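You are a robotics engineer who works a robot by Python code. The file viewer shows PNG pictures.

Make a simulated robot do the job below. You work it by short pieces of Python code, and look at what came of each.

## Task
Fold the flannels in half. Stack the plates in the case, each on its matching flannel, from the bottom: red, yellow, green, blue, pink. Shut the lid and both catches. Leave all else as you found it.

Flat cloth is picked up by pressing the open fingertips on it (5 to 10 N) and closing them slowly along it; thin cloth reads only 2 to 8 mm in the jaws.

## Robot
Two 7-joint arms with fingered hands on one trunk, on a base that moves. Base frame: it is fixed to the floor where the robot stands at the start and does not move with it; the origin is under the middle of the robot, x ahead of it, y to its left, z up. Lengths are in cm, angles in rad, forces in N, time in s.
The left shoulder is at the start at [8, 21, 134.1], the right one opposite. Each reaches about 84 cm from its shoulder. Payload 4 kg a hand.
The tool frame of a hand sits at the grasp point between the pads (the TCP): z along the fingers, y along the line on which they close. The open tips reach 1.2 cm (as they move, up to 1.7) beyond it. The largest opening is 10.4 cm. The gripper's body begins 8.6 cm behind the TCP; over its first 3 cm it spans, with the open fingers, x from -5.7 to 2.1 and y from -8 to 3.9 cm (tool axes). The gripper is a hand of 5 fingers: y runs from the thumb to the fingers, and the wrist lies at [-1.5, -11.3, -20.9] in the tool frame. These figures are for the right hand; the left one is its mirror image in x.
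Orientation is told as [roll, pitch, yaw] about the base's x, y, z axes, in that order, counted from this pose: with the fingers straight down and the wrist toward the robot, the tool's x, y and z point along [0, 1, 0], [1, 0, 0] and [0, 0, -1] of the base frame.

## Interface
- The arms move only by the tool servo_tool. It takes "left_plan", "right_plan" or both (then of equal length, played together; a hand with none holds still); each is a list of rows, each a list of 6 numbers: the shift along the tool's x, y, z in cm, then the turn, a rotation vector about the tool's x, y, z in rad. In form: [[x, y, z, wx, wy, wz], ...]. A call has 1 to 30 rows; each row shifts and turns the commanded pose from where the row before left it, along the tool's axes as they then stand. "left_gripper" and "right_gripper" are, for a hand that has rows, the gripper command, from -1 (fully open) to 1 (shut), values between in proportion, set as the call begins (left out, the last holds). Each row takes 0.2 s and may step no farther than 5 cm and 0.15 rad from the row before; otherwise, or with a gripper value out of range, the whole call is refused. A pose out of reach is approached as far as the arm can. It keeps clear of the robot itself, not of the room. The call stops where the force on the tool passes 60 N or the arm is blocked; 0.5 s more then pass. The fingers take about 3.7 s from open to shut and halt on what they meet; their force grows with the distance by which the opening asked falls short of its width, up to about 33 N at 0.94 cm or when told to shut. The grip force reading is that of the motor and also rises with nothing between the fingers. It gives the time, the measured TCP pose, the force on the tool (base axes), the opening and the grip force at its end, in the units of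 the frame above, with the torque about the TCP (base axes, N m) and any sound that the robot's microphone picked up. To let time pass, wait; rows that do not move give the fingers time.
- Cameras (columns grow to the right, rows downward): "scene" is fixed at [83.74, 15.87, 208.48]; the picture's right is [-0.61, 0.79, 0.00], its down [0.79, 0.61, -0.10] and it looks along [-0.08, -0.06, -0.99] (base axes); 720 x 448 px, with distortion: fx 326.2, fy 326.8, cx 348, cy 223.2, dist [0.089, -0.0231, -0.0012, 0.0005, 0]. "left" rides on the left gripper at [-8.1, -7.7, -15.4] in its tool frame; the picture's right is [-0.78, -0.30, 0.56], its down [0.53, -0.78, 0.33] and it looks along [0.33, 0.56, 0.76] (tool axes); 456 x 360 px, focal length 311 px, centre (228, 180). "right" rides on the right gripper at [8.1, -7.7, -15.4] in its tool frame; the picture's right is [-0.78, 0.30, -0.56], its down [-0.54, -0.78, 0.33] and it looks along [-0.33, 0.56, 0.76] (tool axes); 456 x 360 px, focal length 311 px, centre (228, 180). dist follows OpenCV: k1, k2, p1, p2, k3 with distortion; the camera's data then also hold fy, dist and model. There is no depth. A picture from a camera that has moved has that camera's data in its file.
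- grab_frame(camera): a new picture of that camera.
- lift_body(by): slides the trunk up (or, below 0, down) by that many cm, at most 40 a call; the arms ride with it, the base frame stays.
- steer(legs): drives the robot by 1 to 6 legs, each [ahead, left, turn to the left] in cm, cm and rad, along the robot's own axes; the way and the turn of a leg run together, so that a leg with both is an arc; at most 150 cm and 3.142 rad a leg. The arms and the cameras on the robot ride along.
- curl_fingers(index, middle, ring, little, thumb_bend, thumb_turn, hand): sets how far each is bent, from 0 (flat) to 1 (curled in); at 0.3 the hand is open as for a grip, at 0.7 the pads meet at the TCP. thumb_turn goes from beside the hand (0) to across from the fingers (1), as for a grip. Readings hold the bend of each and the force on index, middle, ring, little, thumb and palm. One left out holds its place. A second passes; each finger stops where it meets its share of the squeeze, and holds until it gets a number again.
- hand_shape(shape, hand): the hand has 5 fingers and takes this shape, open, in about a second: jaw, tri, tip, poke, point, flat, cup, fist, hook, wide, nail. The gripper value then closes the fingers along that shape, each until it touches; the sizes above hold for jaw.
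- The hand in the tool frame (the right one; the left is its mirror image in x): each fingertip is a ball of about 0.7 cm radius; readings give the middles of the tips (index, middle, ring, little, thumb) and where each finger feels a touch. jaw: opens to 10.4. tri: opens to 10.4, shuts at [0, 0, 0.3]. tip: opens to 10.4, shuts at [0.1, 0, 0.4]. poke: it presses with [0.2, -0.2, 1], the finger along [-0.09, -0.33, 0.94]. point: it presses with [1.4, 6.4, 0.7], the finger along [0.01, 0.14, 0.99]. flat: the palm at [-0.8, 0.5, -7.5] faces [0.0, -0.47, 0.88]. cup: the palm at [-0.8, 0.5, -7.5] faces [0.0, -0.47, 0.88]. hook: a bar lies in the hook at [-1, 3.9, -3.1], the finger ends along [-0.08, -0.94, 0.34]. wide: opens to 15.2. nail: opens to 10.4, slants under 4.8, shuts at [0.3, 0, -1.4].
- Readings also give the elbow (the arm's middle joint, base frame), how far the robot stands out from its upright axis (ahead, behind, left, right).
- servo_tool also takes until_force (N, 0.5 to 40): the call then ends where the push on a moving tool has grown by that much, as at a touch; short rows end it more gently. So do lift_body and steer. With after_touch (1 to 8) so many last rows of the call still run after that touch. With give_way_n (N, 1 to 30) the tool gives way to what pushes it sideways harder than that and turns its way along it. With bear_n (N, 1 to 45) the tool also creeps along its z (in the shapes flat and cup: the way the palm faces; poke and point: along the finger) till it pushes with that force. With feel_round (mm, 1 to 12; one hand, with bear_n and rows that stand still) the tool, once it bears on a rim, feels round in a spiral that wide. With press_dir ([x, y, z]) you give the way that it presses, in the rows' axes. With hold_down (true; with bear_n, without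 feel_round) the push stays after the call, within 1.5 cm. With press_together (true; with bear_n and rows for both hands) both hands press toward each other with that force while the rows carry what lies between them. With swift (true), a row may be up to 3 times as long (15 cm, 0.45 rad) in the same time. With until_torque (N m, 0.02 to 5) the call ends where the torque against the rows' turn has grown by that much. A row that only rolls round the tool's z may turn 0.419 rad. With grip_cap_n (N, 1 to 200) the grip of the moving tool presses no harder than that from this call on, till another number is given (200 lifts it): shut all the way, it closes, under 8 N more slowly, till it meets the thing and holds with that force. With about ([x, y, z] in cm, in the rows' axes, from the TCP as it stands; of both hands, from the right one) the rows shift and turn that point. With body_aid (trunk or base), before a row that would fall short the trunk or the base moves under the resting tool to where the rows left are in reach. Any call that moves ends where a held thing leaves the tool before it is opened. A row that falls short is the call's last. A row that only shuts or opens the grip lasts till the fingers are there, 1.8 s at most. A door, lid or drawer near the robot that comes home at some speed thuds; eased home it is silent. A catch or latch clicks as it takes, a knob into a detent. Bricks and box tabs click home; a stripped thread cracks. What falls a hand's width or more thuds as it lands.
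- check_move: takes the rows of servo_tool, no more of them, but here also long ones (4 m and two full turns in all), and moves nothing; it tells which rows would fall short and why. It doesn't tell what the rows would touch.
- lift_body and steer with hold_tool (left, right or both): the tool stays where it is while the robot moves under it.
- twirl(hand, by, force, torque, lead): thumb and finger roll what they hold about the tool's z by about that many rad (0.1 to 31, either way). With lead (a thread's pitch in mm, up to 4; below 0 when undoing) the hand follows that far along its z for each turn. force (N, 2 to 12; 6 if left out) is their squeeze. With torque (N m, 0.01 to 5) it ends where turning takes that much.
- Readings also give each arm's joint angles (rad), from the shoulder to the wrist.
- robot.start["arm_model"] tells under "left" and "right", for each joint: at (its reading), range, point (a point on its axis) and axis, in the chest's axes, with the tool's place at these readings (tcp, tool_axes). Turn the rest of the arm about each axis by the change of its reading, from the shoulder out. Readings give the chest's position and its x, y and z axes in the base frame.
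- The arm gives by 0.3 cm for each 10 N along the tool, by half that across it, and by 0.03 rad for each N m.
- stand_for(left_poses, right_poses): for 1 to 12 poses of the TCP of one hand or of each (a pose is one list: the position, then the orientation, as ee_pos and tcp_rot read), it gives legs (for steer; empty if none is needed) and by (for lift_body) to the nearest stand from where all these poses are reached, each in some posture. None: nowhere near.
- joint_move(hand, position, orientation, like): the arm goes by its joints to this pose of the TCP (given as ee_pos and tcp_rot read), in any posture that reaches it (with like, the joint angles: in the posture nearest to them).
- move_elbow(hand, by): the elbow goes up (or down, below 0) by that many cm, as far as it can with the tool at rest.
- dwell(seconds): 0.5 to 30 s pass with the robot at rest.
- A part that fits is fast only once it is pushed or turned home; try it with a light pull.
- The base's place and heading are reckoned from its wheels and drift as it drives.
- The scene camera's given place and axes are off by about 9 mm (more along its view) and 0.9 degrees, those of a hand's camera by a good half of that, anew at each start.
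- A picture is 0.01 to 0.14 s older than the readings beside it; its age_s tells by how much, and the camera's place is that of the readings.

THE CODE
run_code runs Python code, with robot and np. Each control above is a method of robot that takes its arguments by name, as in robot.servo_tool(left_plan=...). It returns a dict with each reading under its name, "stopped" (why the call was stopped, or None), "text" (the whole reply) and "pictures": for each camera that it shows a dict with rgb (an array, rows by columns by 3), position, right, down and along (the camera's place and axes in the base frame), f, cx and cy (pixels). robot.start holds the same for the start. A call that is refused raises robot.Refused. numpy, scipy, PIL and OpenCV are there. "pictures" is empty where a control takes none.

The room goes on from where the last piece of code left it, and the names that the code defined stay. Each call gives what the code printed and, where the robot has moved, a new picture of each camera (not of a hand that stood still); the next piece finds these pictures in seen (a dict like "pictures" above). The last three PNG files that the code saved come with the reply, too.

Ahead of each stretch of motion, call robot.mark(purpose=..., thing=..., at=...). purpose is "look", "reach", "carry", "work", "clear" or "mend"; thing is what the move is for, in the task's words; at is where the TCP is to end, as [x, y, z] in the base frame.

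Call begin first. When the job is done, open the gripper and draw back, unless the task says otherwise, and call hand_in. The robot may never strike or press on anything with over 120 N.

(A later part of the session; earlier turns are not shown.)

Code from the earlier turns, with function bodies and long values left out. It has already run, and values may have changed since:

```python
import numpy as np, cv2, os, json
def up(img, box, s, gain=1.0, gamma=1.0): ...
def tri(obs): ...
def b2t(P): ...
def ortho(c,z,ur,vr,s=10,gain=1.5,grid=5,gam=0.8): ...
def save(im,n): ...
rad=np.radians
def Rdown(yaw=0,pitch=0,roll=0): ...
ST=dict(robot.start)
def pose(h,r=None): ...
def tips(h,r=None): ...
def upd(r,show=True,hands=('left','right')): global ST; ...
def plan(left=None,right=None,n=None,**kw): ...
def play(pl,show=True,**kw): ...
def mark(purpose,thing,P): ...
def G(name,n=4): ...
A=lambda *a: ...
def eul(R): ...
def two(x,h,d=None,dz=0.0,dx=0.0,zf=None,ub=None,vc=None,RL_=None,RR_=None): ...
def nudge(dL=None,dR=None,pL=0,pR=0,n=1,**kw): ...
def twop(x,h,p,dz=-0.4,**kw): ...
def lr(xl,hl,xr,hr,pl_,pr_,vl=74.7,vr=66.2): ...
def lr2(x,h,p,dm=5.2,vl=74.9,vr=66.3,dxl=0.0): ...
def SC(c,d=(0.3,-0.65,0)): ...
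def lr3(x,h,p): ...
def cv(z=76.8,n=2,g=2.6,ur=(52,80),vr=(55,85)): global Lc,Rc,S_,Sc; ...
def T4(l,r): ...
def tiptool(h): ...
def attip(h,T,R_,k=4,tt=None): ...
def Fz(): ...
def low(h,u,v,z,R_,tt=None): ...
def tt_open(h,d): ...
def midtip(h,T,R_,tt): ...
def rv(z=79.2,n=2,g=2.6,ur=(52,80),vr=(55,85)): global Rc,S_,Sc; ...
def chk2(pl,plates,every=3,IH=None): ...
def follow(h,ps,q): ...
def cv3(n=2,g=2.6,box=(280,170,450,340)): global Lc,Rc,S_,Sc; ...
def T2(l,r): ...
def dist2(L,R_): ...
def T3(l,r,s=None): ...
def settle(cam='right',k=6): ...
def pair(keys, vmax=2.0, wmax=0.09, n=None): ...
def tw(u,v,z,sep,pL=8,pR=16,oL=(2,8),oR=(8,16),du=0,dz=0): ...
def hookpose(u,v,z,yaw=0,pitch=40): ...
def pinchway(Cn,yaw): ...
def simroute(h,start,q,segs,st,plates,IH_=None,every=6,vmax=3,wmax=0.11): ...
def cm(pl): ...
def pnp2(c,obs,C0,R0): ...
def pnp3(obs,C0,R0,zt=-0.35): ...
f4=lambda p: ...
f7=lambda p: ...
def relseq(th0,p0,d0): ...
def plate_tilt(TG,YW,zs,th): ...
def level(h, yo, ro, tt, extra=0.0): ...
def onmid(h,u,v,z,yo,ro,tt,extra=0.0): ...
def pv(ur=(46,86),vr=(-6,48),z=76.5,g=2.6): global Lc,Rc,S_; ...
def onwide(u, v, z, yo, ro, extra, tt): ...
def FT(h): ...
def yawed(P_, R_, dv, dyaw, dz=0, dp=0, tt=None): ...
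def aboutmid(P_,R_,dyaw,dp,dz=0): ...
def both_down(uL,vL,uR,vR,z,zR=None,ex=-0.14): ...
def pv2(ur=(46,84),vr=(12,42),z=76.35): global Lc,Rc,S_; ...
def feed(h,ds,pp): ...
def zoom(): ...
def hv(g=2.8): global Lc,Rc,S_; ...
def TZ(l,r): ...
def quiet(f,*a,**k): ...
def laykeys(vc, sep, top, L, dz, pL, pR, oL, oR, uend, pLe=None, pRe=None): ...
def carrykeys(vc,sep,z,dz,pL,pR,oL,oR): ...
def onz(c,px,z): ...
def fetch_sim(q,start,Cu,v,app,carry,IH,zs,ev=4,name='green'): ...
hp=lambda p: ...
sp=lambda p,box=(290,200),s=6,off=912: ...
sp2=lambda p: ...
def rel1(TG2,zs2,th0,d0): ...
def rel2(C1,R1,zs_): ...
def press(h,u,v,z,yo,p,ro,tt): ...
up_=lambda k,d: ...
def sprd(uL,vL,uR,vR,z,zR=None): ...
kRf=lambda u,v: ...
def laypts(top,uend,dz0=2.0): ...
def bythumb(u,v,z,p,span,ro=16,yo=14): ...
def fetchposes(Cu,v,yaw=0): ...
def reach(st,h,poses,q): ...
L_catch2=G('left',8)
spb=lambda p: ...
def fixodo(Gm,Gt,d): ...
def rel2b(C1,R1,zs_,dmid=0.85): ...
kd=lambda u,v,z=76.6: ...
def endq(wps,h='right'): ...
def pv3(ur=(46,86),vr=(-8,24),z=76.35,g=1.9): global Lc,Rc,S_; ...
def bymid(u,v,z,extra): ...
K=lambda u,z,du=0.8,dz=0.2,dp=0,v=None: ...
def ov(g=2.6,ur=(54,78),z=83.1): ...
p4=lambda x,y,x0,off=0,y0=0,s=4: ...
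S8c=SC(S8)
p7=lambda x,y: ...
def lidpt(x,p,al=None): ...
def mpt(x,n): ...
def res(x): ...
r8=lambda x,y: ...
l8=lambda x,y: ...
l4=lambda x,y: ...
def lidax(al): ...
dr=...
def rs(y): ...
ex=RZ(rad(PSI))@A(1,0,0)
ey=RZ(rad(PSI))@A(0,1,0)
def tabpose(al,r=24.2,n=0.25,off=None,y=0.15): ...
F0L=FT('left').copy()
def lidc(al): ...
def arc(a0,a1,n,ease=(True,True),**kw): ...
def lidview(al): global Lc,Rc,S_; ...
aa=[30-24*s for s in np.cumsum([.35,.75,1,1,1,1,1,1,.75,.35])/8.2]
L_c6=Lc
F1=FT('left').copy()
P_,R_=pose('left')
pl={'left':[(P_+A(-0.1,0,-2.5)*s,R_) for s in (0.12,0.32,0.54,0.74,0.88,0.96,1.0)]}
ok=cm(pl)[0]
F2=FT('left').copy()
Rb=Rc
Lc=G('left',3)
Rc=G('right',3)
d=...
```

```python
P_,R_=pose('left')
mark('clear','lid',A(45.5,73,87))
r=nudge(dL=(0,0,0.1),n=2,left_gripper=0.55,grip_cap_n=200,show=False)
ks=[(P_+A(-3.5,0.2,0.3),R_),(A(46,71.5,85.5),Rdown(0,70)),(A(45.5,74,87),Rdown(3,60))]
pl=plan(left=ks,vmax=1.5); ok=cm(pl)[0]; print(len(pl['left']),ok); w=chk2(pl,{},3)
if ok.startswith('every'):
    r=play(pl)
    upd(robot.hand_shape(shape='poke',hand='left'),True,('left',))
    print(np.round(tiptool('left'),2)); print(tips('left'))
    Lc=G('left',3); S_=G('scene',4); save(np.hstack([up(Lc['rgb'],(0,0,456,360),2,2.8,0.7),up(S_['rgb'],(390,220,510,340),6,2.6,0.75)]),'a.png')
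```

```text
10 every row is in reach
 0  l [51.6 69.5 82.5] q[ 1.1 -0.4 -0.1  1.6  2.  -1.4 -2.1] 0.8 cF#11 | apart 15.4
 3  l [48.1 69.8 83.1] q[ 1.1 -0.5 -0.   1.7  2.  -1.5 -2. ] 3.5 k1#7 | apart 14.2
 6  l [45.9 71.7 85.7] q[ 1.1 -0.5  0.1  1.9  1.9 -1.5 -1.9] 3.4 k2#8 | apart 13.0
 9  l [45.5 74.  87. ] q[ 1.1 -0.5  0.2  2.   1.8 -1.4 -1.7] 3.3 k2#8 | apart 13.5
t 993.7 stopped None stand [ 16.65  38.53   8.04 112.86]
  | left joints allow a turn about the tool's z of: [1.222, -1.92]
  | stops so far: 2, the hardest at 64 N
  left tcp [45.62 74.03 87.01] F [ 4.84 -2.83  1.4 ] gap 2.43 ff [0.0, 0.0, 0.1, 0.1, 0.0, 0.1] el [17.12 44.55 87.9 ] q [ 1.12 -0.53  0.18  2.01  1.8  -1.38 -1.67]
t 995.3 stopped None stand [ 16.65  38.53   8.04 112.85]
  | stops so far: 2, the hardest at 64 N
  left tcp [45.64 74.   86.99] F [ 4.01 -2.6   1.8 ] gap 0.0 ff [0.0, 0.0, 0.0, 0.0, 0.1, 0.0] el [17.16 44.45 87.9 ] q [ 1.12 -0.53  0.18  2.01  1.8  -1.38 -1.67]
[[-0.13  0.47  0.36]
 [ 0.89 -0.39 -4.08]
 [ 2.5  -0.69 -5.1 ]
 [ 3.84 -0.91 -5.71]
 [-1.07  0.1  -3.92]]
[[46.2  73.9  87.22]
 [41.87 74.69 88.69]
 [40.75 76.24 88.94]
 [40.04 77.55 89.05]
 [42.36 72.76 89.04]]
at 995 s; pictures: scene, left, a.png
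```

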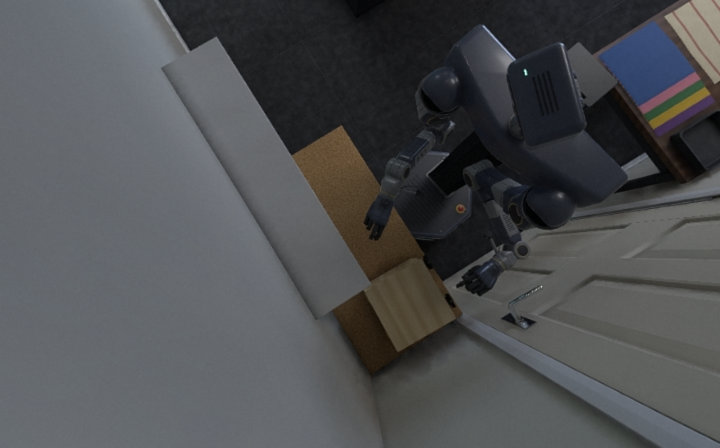

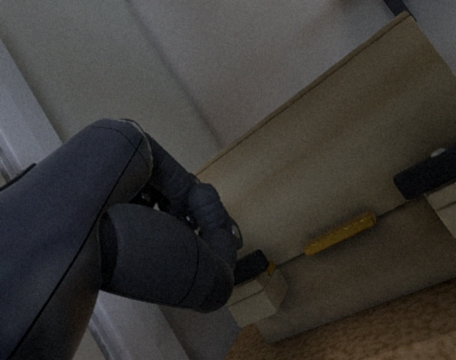

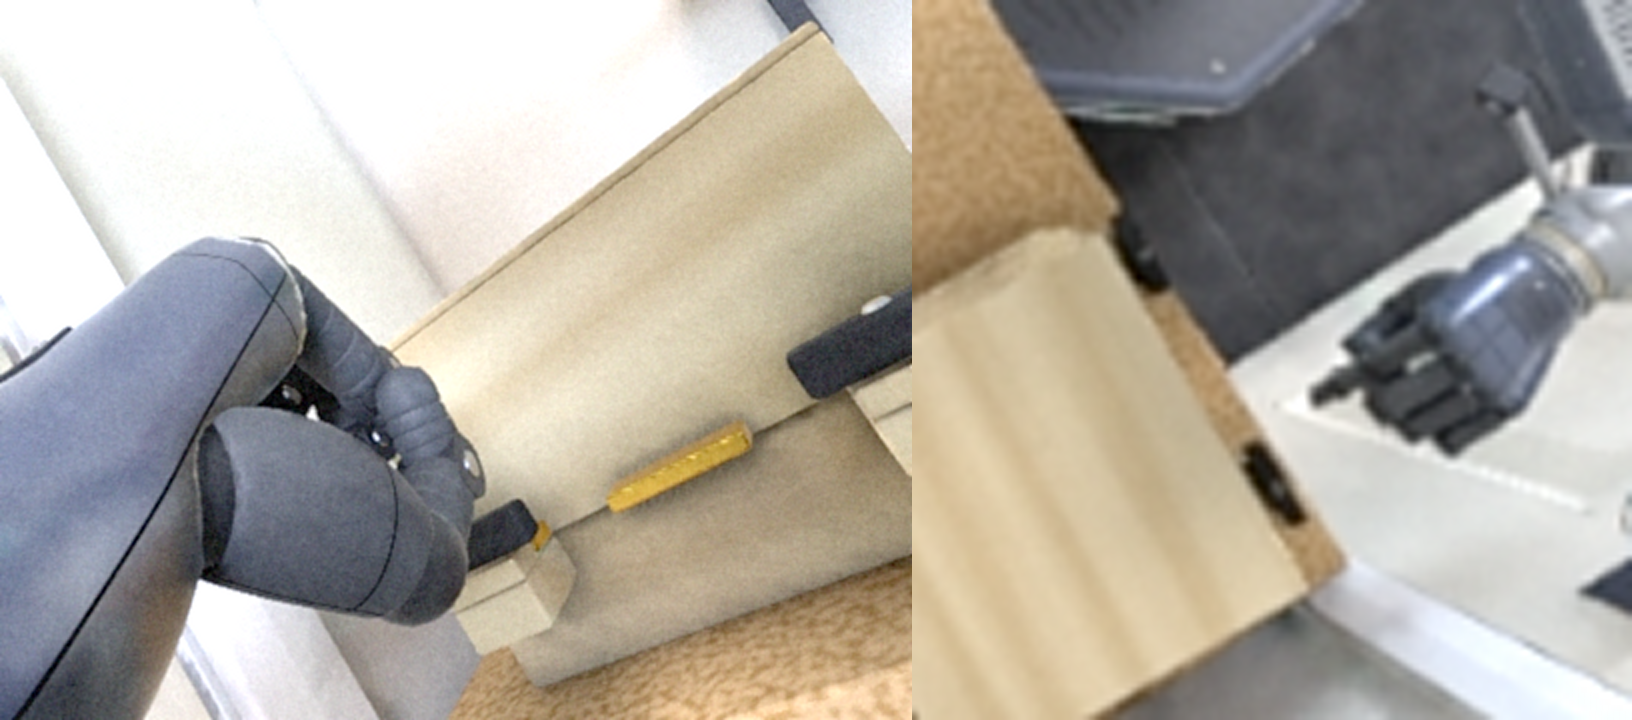

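```python
P,e=tri([(Lc,*hp((876,304))),(L_c6,*hp((690,336))),(L_catch2,*l4(690,173))]); print('right screw',b2t(P).round(2),e)
S8n=SC(G('scene',8)); save(np.hstack([ortho(c,84.25,(44,58),(55,85),25,2.6) for c in (S8c,S8n)]),'a.png')
upd(robot.check_move(left_plan=[[0]*6]),False) if False else None
TPK=tiptool('left')[0]; print(TPK)
PVL=A(50.73,77.55,83.95)
def cpt(pv,th,rho=2.0,gap=1.3,sg=1):
    t=rad(th); d=ex*np.sin(t)-sg*ey*np.cos(t); n=-ex*np.cos(t)-sg*ey*np.sin(t); return pv+rho*d+gap*n
def pk(P,yaw=15,pitch=50,tp=None):
    R_=Rdown(yaw,pitch); return (P-R_@(TPK if tp is None else tp),R_)
ks=[pk(cpt(PVL,0,gap=3.4)+A(0,0,1.0)),pk(cpt(PVL,0,gap=2.1))]
pl=plan(left=ks,vmax=1.2); pa=[pk(cpt(PVL,t)) for t in range(0,91,10)]
print(cm({'left':pl['left']+pa})[0]); chk2({'left':pl['left']+pa},{},3)
```

```text
right screw [49.96 61.38 84.57] [array([-0.4, -0.2]), array([1.5, 0.1]), array([-0.6,  0.3])]
[-0.13  0.47  0.36]
every row is in reach
 0  l [45.7 74.3 86.7] q[ 1.1 -0.5  0.2  2.   1.8 -1.3 -1.7] 2.9 k2#7 | apart 13.3
 3  l [46.9 75.7 84.5] q[ 1.1 -0.6  0.   2.1  1.6 -1.  -1.6] 1.0 k2#7 | apart 11.5
 4  l [47.6 75.7 84. ] q[ 1.1 -0.6 -0.   2.1  1.6 -1.  -1.6] 0.3 k2#7 | apart 11.7
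 5  l [47.9 75.6 83.8] q[ 1.1 -0.6 -0.   2.1  1.6 -1.  -1.7] -0.0 k2#7 | apart 11.7
 6  l [48.7 75.6 83.8] q[ 1.1 -0.6 -0.1  2.1  1.5 -1.  -1.6] -0.8 k2#7 | apart 11.9
 7  l [49.1 75.4 83.8] q[ 1.1 -0.6 -0.1  2.1  1.5 -0.9 -1.6] -0.9 k2#7 | apart 11.9
 8  l [49.5 75.2 83.8] q[ 1.1 -0.6 -0.1  2.1  1.5 -0.9 -1.6] -0.8 k2#7 | apart 11.9
 9  l [49.9 75.2 83.8] q[ 1.1 -0.6 -0.1  2.1  1.5 -0.9 -1.6] -0.7 k2#7 | apart 12.0
10  l [50.3 75.1 83.8] q[ 1.1 -0.6 -0.1  2.1  1.5 -0.9 -1.6] -0.7 k2#7 | apart 12.1
11  l [50.7 75.2 83.8] q[ 1.1 -0.6 -0.1  2.1  1.5 -0.9 -1.6] -0.7 k2#7 | apart 12.3
12  l [51.1 75.3 83.8] q[ 1.1 -0.6 -0.2  2.1  1.5 -0.9 -1.6] -0.9 k2#7 | apart 12.6
13  l [51.5 75.5 83.8] q[ 1.1 -0.6 -0.2  2.1  1.5 -0.9 -1.6] -1.1 k2#7 | apart 12.8
14  l [51.8 75.8 83.8] q[ 1.1 -0.5 -0.2  2.1  1.5 -0.9 -1.6] -1.3 k2#7 | apart 13.2
15  l [52.1 76.1 83.8] q[ 1.1 -0.5 -0.2  2.   1.4 -0.8 -1.6] -1.6 k2#7 | apart 13.5
at 995 s; pictures: scene, a.png
```

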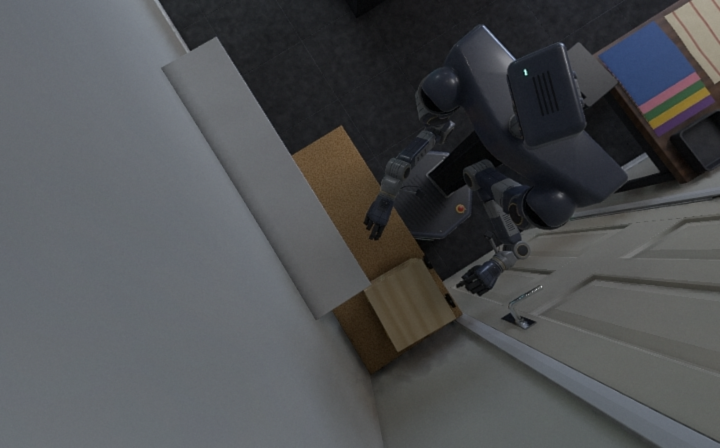

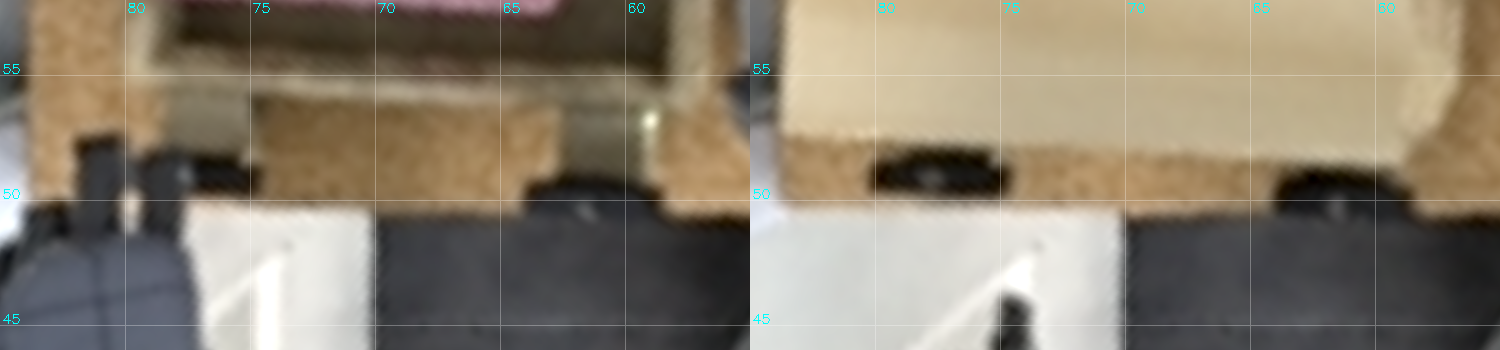

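```python
import inspect
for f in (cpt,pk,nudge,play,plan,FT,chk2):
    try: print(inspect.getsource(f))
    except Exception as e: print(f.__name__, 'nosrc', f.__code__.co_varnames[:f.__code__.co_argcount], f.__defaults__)
print(tiptool('left'))
print(pose('left'))
im=ortho(SC(G('scene',8)),84.25,(44,58),(55,85),25,2.6)
print(type(im), getattr(im,'shape',None))
```

```text
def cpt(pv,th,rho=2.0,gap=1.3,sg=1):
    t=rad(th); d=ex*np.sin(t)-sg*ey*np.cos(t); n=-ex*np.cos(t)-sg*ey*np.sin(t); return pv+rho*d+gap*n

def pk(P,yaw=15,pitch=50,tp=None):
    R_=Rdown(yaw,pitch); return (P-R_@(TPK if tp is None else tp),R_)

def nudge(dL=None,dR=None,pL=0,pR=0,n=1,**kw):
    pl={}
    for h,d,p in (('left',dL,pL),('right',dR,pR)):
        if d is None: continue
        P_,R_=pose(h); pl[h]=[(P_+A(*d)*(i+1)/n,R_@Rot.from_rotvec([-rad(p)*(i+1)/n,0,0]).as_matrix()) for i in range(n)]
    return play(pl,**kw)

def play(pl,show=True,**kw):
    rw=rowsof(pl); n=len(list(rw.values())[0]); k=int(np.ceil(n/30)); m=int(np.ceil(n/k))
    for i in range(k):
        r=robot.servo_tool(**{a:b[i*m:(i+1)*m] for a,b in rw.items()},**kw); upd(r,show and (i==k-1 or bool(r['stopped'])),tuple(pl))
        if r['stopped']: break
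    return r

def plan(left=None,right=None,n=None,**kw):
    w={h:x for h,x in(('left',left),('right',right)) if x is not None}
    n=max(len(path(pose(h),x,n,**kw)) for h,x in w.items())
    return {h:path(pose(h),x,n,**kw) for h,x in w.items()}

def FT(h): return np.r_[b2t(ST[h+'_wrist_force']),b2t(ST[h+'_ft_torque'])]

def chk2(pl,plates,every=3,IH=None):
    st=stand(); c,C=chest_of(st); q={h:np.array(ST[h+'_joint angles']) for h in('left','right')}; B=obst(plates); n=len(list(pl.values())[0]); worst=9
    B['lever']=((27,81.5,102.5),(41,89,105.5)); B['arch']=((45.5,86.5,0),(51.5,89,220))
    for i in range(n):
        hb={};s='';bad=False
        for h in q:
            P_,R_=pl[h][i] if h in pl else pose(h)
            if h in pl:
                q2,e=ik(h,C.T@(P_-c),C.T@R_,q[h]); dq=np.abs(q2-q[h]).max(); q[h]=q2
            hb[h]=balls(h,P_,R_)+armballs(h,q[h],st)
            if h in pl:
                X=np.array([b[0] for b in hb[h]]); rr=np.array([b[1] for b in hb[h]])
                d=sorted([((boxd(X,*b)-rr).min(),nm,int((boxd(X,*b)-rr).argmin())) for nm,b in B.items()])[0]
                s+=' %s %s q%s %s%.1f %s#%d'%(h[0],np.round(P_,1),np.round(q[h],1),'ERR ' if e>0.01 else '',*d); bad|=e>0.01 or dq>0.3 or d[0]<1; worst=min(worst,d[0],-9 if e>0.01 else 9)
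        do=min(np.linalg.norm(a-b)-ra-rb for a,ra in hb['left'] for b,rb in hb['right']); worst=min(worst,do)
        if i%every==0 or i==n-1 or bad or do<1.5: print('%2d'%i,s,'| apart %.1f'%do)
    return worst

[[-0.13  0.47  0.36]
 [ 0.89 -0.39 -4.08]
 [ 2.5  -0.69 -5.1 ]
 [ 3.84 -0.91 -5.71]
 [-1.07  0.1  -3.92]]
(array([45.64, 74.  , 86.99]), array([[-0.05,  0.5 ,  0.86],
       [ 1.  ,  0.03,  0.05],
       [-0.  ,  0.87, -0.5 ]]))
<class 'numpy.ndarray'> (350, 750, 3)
at 995 s; pictures: none, as the robot has not moved
```

```python
save(im,'catch0.png') if 'save' in globals() else None
print(PVL, ex, ey, TPK)
for t in (0,30,60,90): print(t, np.round(cpt(PVL,t),2))
print(len(pl['left']), [np.round(p[0],1) for p in pl['left']])
```

```text
[50.73 77.55 83.95] [ 1.   -0.06  0.  ] [0.06 1.   0.  ] [-0.13  0.47  0.36]
0 [49.32 75.63 83.95]
30 [50.47 75.18 83.95]
60 [51.69 75.37 83.95]
90 [52.65 76.14 83.95]
6 [array([45.7, 74.3, 86.7]), array([45.8, 74.9, 86.2]), array([46.2, 75.6, 85.4]), array([46.9, 75.7, 84.5]), array([47.6, 75.7, 84. ]), array([47.9, 75.6, 83.8])]
at 995 s; pictures: catch0.png
```

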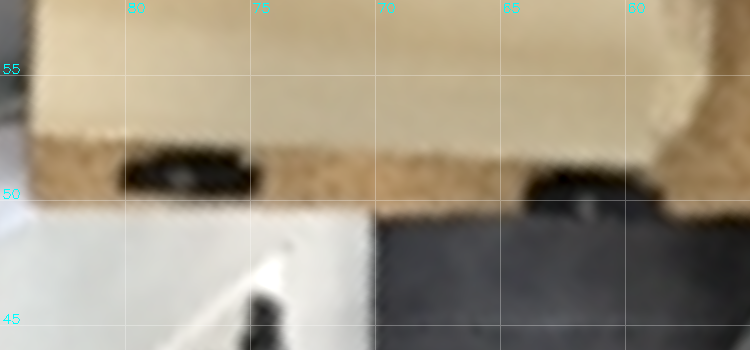

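```python
print(cm(pl)[0][:100]); print(chk2(pl,{},2))
```

```text
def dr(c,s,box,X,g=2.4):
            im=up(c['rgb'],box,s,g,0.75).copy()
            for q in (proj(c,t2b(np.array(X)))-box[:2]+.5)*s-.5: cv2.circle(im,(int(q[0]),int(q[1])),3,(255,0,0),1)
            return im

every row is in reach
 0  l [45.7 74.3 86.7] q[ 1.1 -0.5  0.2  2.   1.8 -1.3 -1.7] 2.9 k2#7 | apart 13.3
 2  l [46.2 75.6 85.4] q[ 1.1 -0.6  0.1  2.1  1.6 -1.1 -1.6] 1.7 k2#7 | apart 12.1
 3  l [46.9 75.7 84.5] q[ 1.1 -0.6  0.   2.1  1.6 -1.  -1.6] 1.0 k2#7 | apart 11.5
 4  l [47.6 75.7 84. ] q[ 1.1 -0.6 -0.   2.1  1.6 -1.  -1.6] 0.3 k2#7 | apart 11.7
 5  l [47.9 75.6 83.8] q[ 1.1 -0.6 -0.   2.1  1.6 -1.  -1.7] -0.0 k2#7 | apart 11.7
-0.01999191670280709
at 995 s; pictures: scene
```

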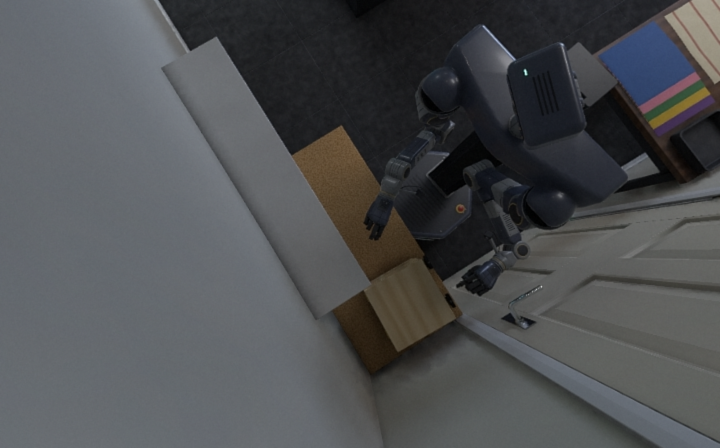

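```python
Lc=G('left',4)
X=[PVL+A(0,0,.5)]+[PVL+s*2.675*ey+t*0.55*ex+A(0,0,.3) for s in(-1,1) for t in(-1,1)]+[cpt(PVL,t) for t in range(0,91,15)]
save(dr(Lc,3,np.array((0,0,456,360)),X),'a.png')
```

```text
at 995 s; pictures: a.png
```

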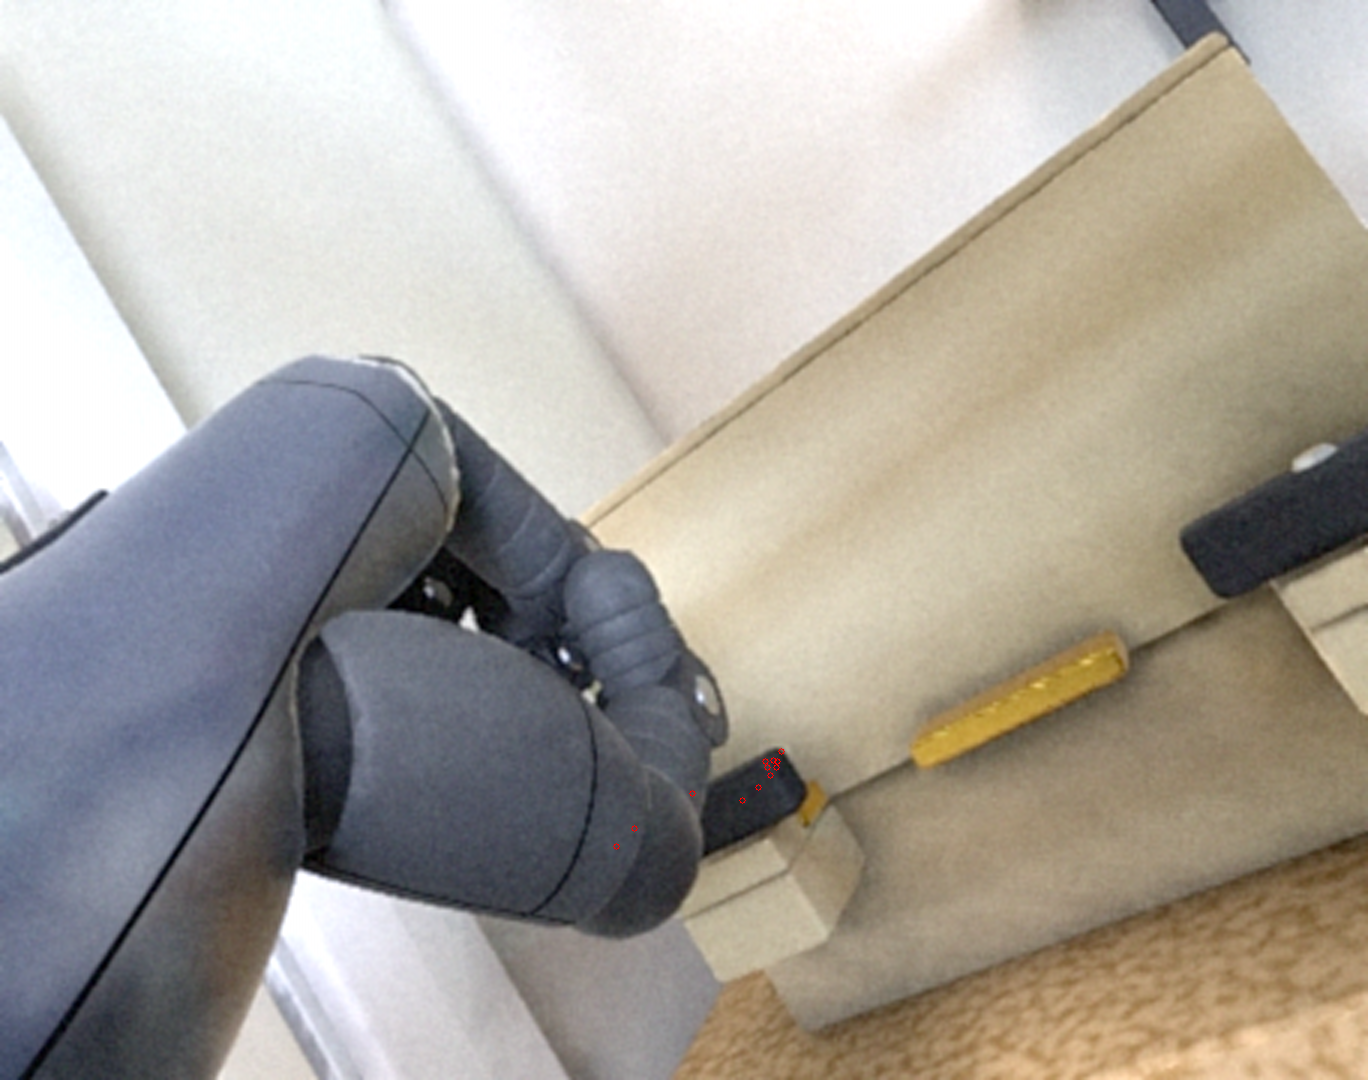

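```python
mark('reach','left catch',pl['left'][-1][0])
r=play(pl); print(np.round(FT('left'),2))
p2={'left':[pk(cpt(PVL,0,gap=1.7)),pk(cpt(PVL,0))]+[pk(cpt(PVL,t)) for t in (8,16,24,32)]}
print(cm(p2)[0][:60])
mark('work','left catch',pk(cpt(PVL,90))[0])
r=play(p2,until_force=12); print(r['text'][:1500]); print(np.round(FT('left'),2)); print(tiptool('left')[0], tips('left')[0])
Lc=G('left',4)
save(dr(Lc,3,np.array((0,0,456,360)),X),'a.png')
save(ortho(SC(G('scene',8)),84.25,(44,58),(55,85),25,2.6),'b.png')
```

```text
t 997.4 stopped None stand [ 16.65  38.53   8.04 112.85]
  | left joints allow a turn about the tool's z of: [1.745, -1.222]
  | stops so far: 2, the hardest at 64 N
  left tcp [47.98 75.69 83.79] F [ 1.11 -2.79 -0.7 ] gap 0.0 ff [0.0, 0.0, 0.0, 0.0, 0.0, 0.1] el [16.48 42.28 89.6 ] q [ 1.14 -0.62  0.    2.09  1.57 -1.02 -1.66]
[ 1.11 -2.79 -0.7   0.12  0.08  0.59]
every row is in reach
t 999.1 stopped None stand [ 16.65  38.53   8.04 112.85]
  | left joints allow a turn about the tool's z of: [1.92, -1.222]
  | stops so far: 2, the hardest at 64 N
  left tcp [49.93 75.13 83.82] F [ 0.63 -2.96  0.8 ] gap 0.0 ff [0.8, 0.0, 0.0, 0.0, 0.1, 0.0] el [16.15 42.58 89.5 ] q [ 1.13 -0.61 -0.08  2.09  1.53 -0.94 -1.64]
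time: 999.1
left_ee_pos: [72.63, 52.98, 83.82]
left_tcp_rot: [-0.01, -0.871, -0.091]
left_wrist_force: [-0.4, -3.0, 0.8]
left_ft_torque: [0.24, 0.29, 0.42]
left_finger_gap: 0.0
left_finger_force: 0.1
left_shape: poke
left_bend: [0.71, 0.93, 0.95, 0.96, 1.0, 1.0]
left_finger forces: [0.8, 0.0, 0.0, 0.0, 0.1, 0.0]
left_fingertips: [[-0.35, -0.04, 0.3], [0.93, -0.44, -4.69], [2.46, -0.65, -5.5], [3.74, -0.85, -6.26], [-0.57, -0.27, -4.06]]
left_touch: [[-0.5, 0.31, 0.97], -, -, -, -]
left_joint angles: [1.129, -0.613, -0.079, 2.087, 1.527, -0.941, -1.641]
left_elbow: [29.6, 34.3, 89.5]
right_ee_pos: [71.77, 17.89, 90.03]
right_tcp_rot: [0.0, -0.698, 0.251]
right_wrist_force: [2.0, 0.5, 0.2]
right_ft_torque: [-0.1, 0.17, 0.19]
right_finger_gap: 2.7
right_finger_force: 0.1
right_shape: tri
right_bend: [0.6, 0.6, 0.95, 0.96, 0.59, 1.0]
right_finger forces: [0.0, 0.0, 0.1, 0.0, 0.1, 0.0]
right_fingertips: [[0.93, 2.06, 0.36], [-0.97, 1.92, 0.33], [-2.5, -0.76, -5.49], [-3.59, -0.8, -6.12], [-0.09, -2.06, 0.38]]
right_joint angles: [0.546, -0.276, -0.785, 2.211, 0.286, -0.74, -0.463]
right_elbow: [24.4, 13.7, 84.4]
left joints allow a turn about the tool's z of: [1.92, -1.222]
trunk travel left (down, up): [-50.4, 33.6]
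robot x, y, heading: [28.65, 30.33, -0.217]
stands out: [48.0, 27.0, 37.0, 30.0]
chest position: [29.04, 30.33, 112.85]
chest axes: [[0.9766, -0.2151, -0.0008], [0.2151, 0.9766, -0.0001], [0.0008, -0.0001, 1.0]]
stops so far: 2, the hardest at 64 N
[ 0.63 -2.96  0.8   0.13  0.35  0.42]
[-0.35 -0.04  0.3 ] [50.22 74.84 83.6 ]
at 999 s; pictures: scene, left, a.png, b.png
```

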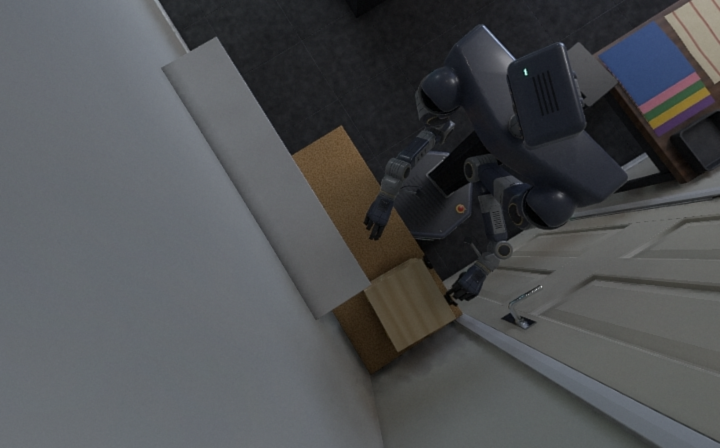

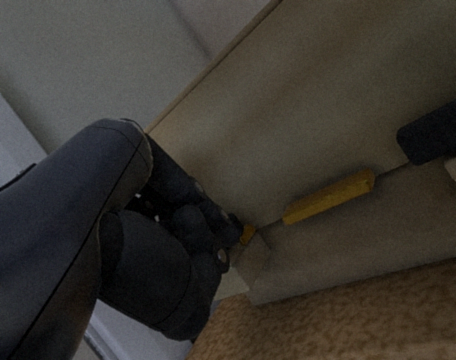

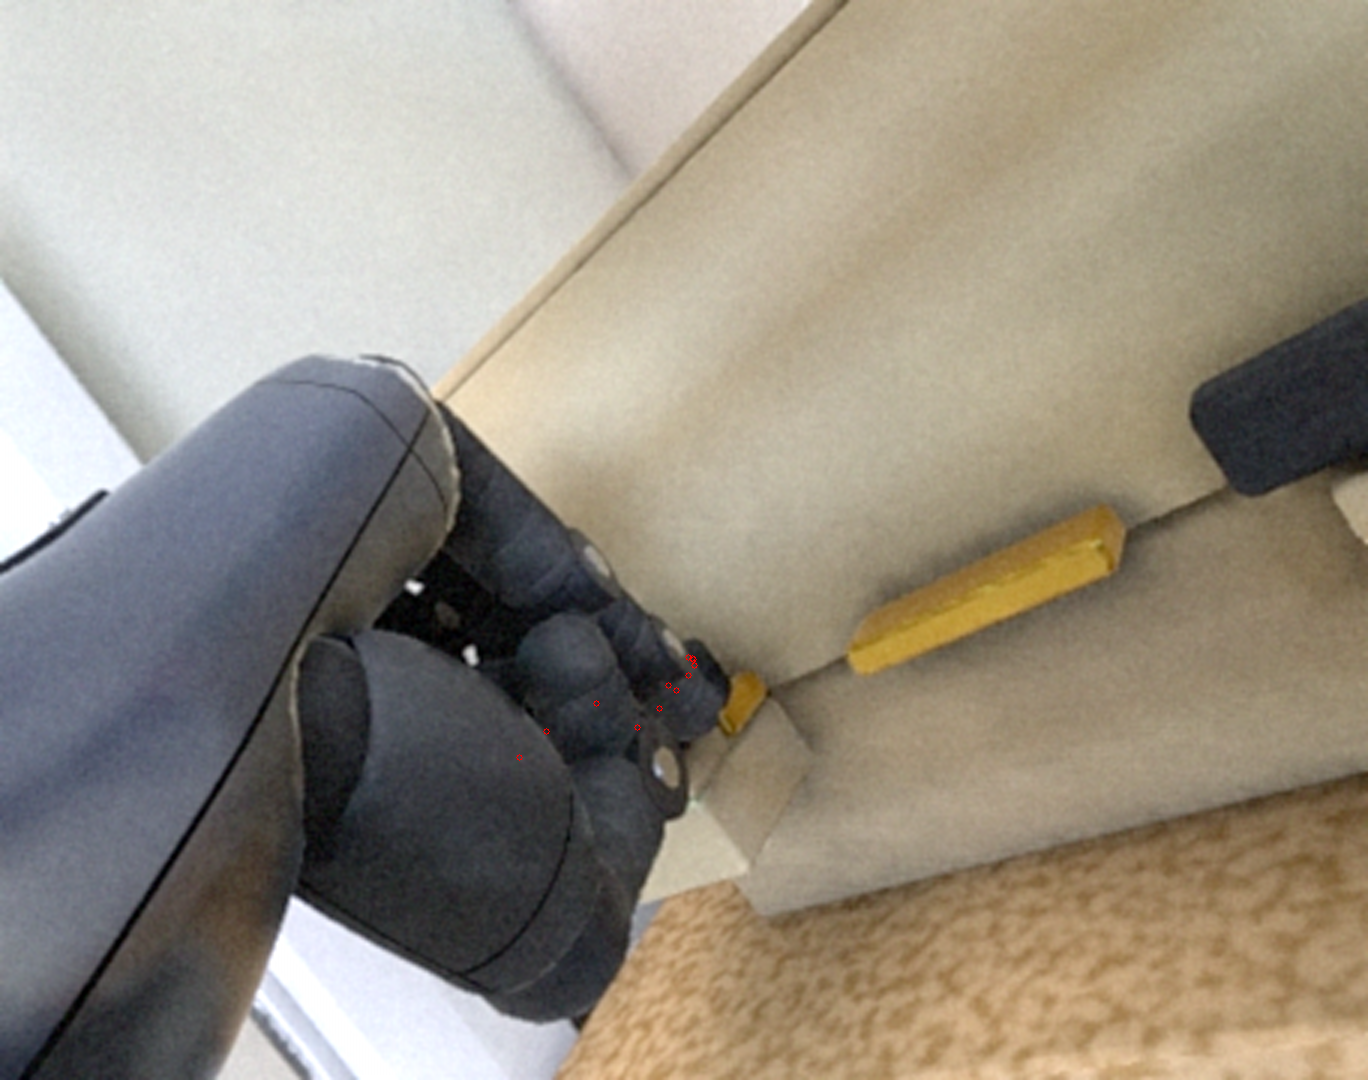

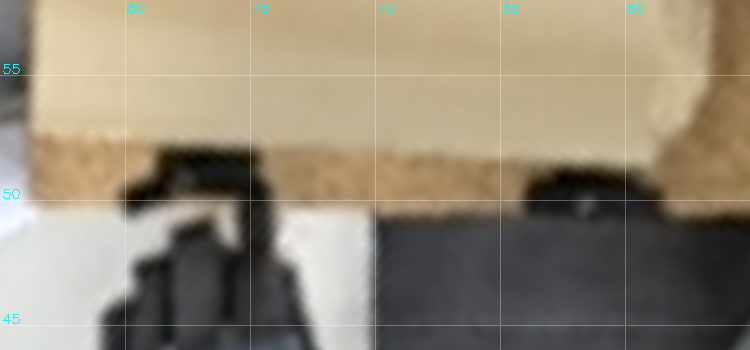

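```python
TPK=tiptool('left')[0].copy()
p3={'left':[pk(cpt(PVL,t,rho=2.0,gap=1.35)) for t in (38,48,58,68,78,85,91)]}
print(cm(p3)[0][:60]); print([np.round(p[0],2) for p in p3['left']])
r=play(p3,until_force=12); print([l for l in r['text'].split('\n') if any(k in l for k in('sound','touch','click','stop'))]); print(np.round(FT('left'),2)); print(tiptool('left')[0], tips('left')[0])
Lc=G('left',4)
X9=[PVL+A(0,0,.5)]+[PVL+s*2.675*ex+t*0.55*ey+A(0,0,.3) for s in(-1,1) for t in(-1,1)]
save(dr(Lc,3,np.array((0,0,456,360)),X9),'a.png')
save(ortho(SC(G('scene',8)),84.25,(44,58),(55,85),25,2.6),'b.png')
```

```text
every row is in reach
[array([50.47, 75.42, 84.17]), array([50.89, 75.46, 84.17]), array([51.3 , 75.58, 84.17]), array([51.68, 75.76, 84.17]), array([52.02, 76.01, 84.17]), array([52.23, 76.21, 84.17]), array([52.39, 76.41, 84.17])]
t 1001.3 stopped None stand [ 16.64  38.53   8.04 112.86]
  | left joints allow a turn about the tool's z of: [5.061, -1.222]
  | stops so far: 2, the hardest at 64 N
  left tcp [52.42 76.15 84.37] F [-1.48 -5.95  3.  ] gap 0.0 ff [6.3, 0.1, 0.0, 0.1, 0.0, 0.1] el [16.36 44.58 88.  ] q [ 1.12 -0.53 -0.16  2.06  1.45 -0.85 -1.57]
['left_touch: [[0.32, -0.03, 0.95], -, -, -, -]', 'stops so far: 2, the hardest at 64 N']
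[-1.48 -5.95  3.    0.14  0.27  0.14]
[-0.31 -0.22  0.16] [52.48 75.84 84.1 ]
at 1001 s; pictures: scene, left, a.png, b.png
```

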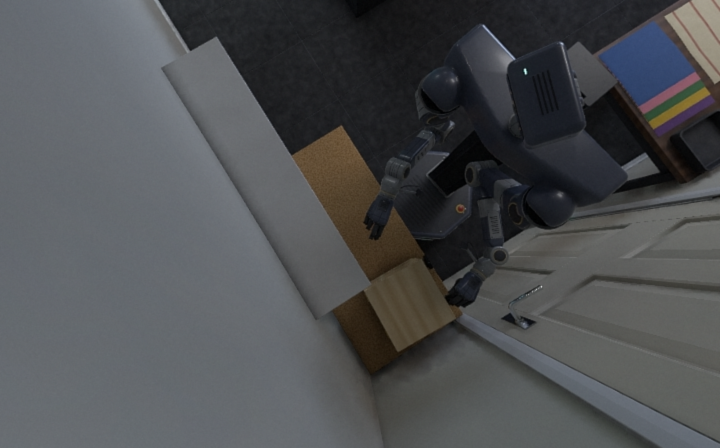

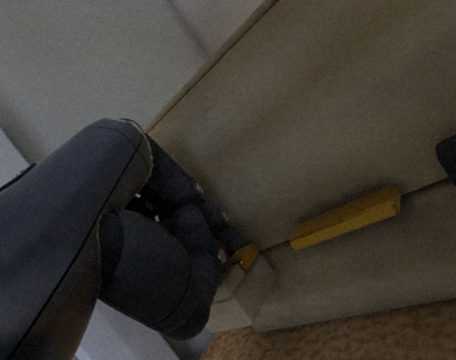

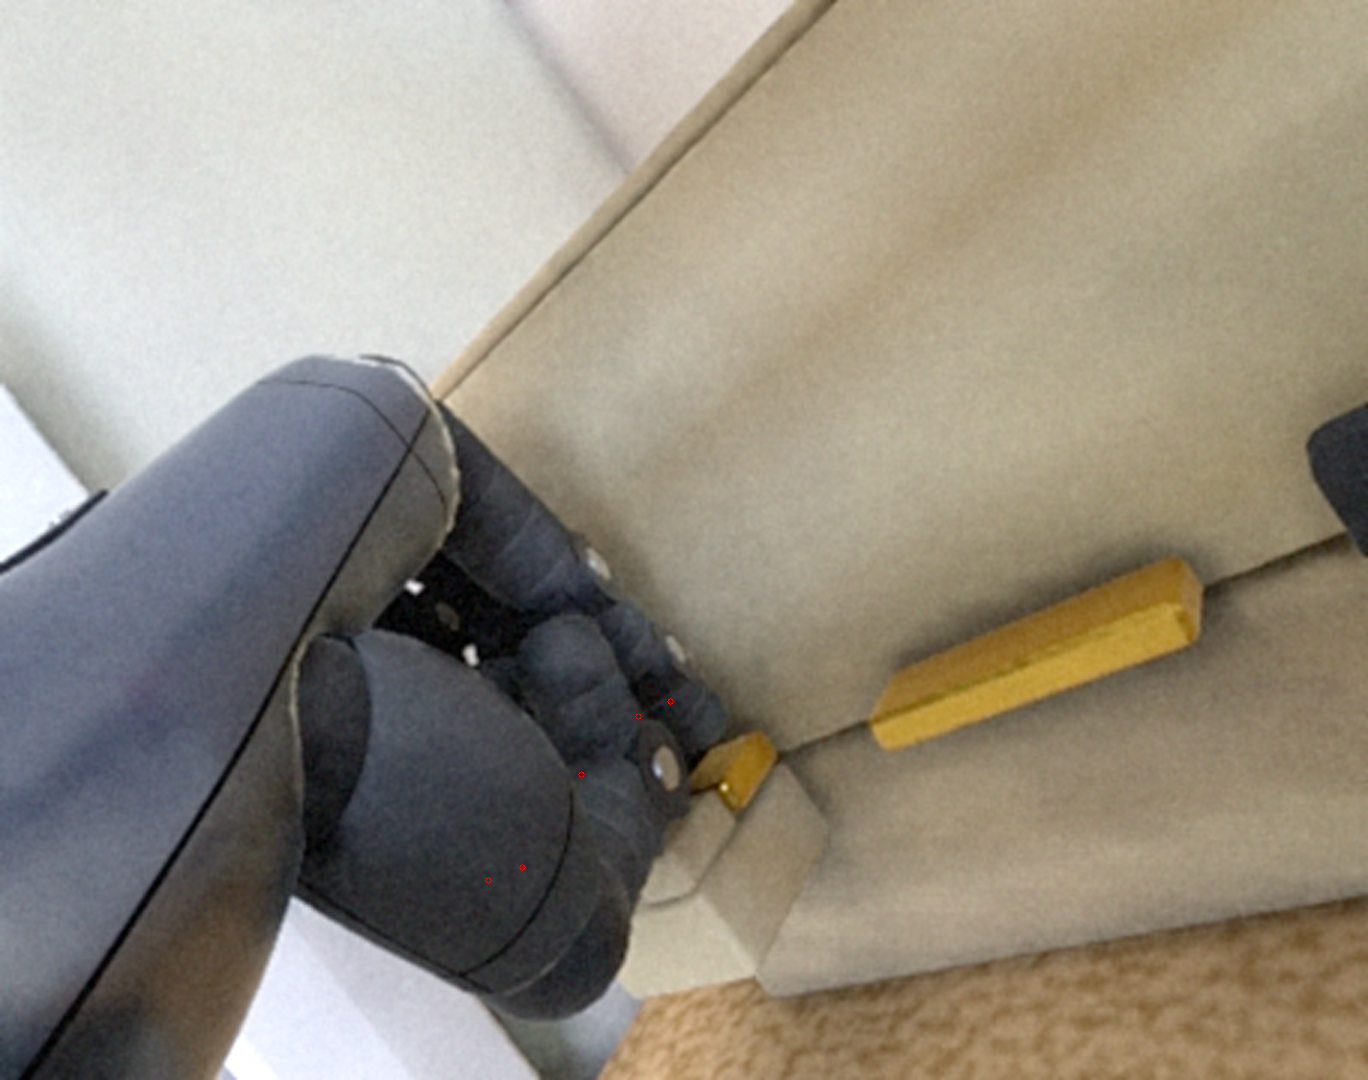

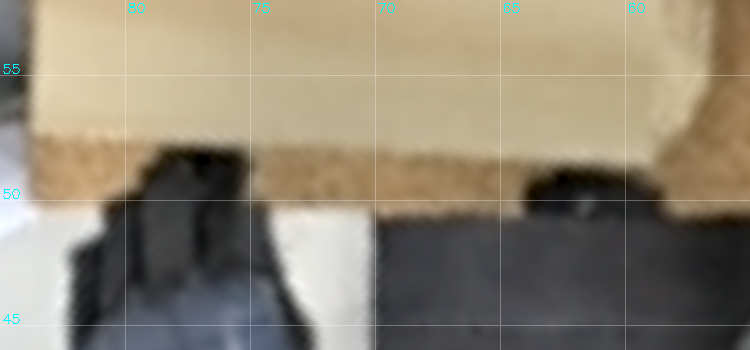

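```python
def tinfo(h):
    P_,R_=pose(h); t=ST[h+'_touch']; 
    print('tip',np.round(tips(h)[0],2),'touch',t, 'ff',ST[h+'_finger forces'],'F',np.round(FT(h)[:3],1))
    try: print('  touch at',np.round(P_+R_@np.array(t[0],float),2))
    except Exception as e: pass
tinfo('left')
P_,R_=p3['left'][-1]
r=play({'left':[(P_+A(0,0.17,-0.08),R_),(P_+A(0,0.34,-0.15),R_)]},until_force=8); print([l for l in r['text'].split('\n') if any(k in l.lower() for k in('sound','click','hear'))]); tinfo('left')
print([k for k in r if k not in('pictures','text')])
```

```text
tip [52.48 75.84 84.1 ] touch [[0.32, -0.03, 0.95], None, None, None, None] ff [6.3, 0.1, 0.0, 0.1, 0.0, 0.1] F [-1.5 -5.9  3. ]
  touch at [53.02 76.64 83.74]
t 1002.5 stopped stopped in row 2 (left hand): the force on the tool changed by as much as was asked; the commanded pose now lies on the row's line, as far along as the tool got stand [ 16.64  38.54   8.04 112.85]
  | left joints allow a turn about the tool's z of: [5.061, 0.0]
  | stops so far: 2, the hardest at 64 N
  | stopped in row 2 (left hand): the force on the tool changed by as much as was asked; the commanded pose now lies on the row's line, as far along as the tool got
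  left tcp [52.38 76.12 84.27] F [-1.41 -6.14  0.  ] gap 0.0 ff [6.6, 0.0, 0.1, 0.1, 0.0, 0.0] el [16.33 44.68 88.  ] q [ 1.11 -0.53 -0.15  2.06  1.46 -0.86 -1.57]
[]
tip [52.59 75.79 83.96] touch [[0.29, 0.11, 0.9], None, None, None, None] ff [6.6, 0.0, 0.1, 0.1, 0.0, 0.0] F [-1.4 -6.1  0. ]
  touch at [53.04 76.59 83.78]
['stopped', 'time', 'left_ee_pos', 'left_tcp_rot', 'left_wrist_force', 'left_ft_torque', 'left_finger_gap', 'left_finger_force', 'left_shape', 'left_bend', 'left_finger forces', 'left_fingertips', 'left_touch', 'left_joint angles', 'left_elbow', 'right_ee_pos', 'right_tcp_rot', 'right_wrist_force', 'right_ft_torque', 'right_finger_gap', 'right_finger_force', 'right_shape', 'right_bend', 'right_finger forces', 'right_fingertips', 'right_joint angles', 'right_elbow', "left joints allow a turn about the tool's z of", 'trunk travel left (down, up)', 'robot x, y, heading', 'stands out', 'chest position', 'chest axes', 'stops so far', 'stopped in row 2 (left hand)']
at 1002 s; pictures: scene
```

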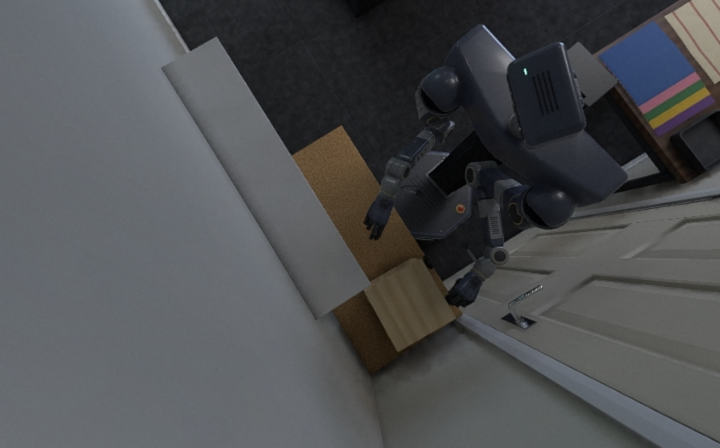

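```python
P_,R_=pose('left'); R_=Rdown(15,50)
pl=plan(left=[(A(52.0,75.2,84.6),R_),(A(50.0,74.6,86.2),R_),(A(46.0,74.5,87.5),R_)])
print(cm(pl)[0][:60]); print([np.round(p[0],1) for p in pl['left']])
mark('clear','left catch',pl['left'][-1][0])
r=play(pl); tinfo('left')
Lc=G('left',4); Rc=G('right',4)
save(dr(Lc,3,np.array((0,0,456,360)),X9),'a.png')
save(ortho(SC(G('scene',8)),84.25,(44,58),(55,85),25,2.6),'b.png')
save(up(Rc['rgb'],(0,0,456,360),2,2.6,0.75),'c.png')
```

```text
every row is in reach
[array([49.8, 74.6, 86.3]), array([46. , 74.5, 87.5])]
t 1003.5 stopped None stand [ 16.65  38.54   8.04 112.88]
  | left joints allow a turn about the tool's z of: [1.396, -1.047]
  | stops so far: 2, the hardest at 64 N
  left tcp [46.09 74.77 87.43] F [ 2.45 -2.1   1.  ] gap 0.0 ff [0.1, 0.1, 0.1, 0.0, 0.1, 0.0] el [16.66 40.64 91.  ] q [ 1.17 -0.69  0.06  2.24  1.56 -1.08 -1.57]
tip [46.35 74.68 87.21] touch [[0.29, 0.11, 0.9], None, None, None, None] ff [0.1, 0.1, 0.1, 0.0, 0.1, 0.0] F [ 2.5 -2.1  1. ]
  touch at [46.75 75.25 86.93]
at 1003 s; pictures: scene, left, a.png, b.png, c.png
```

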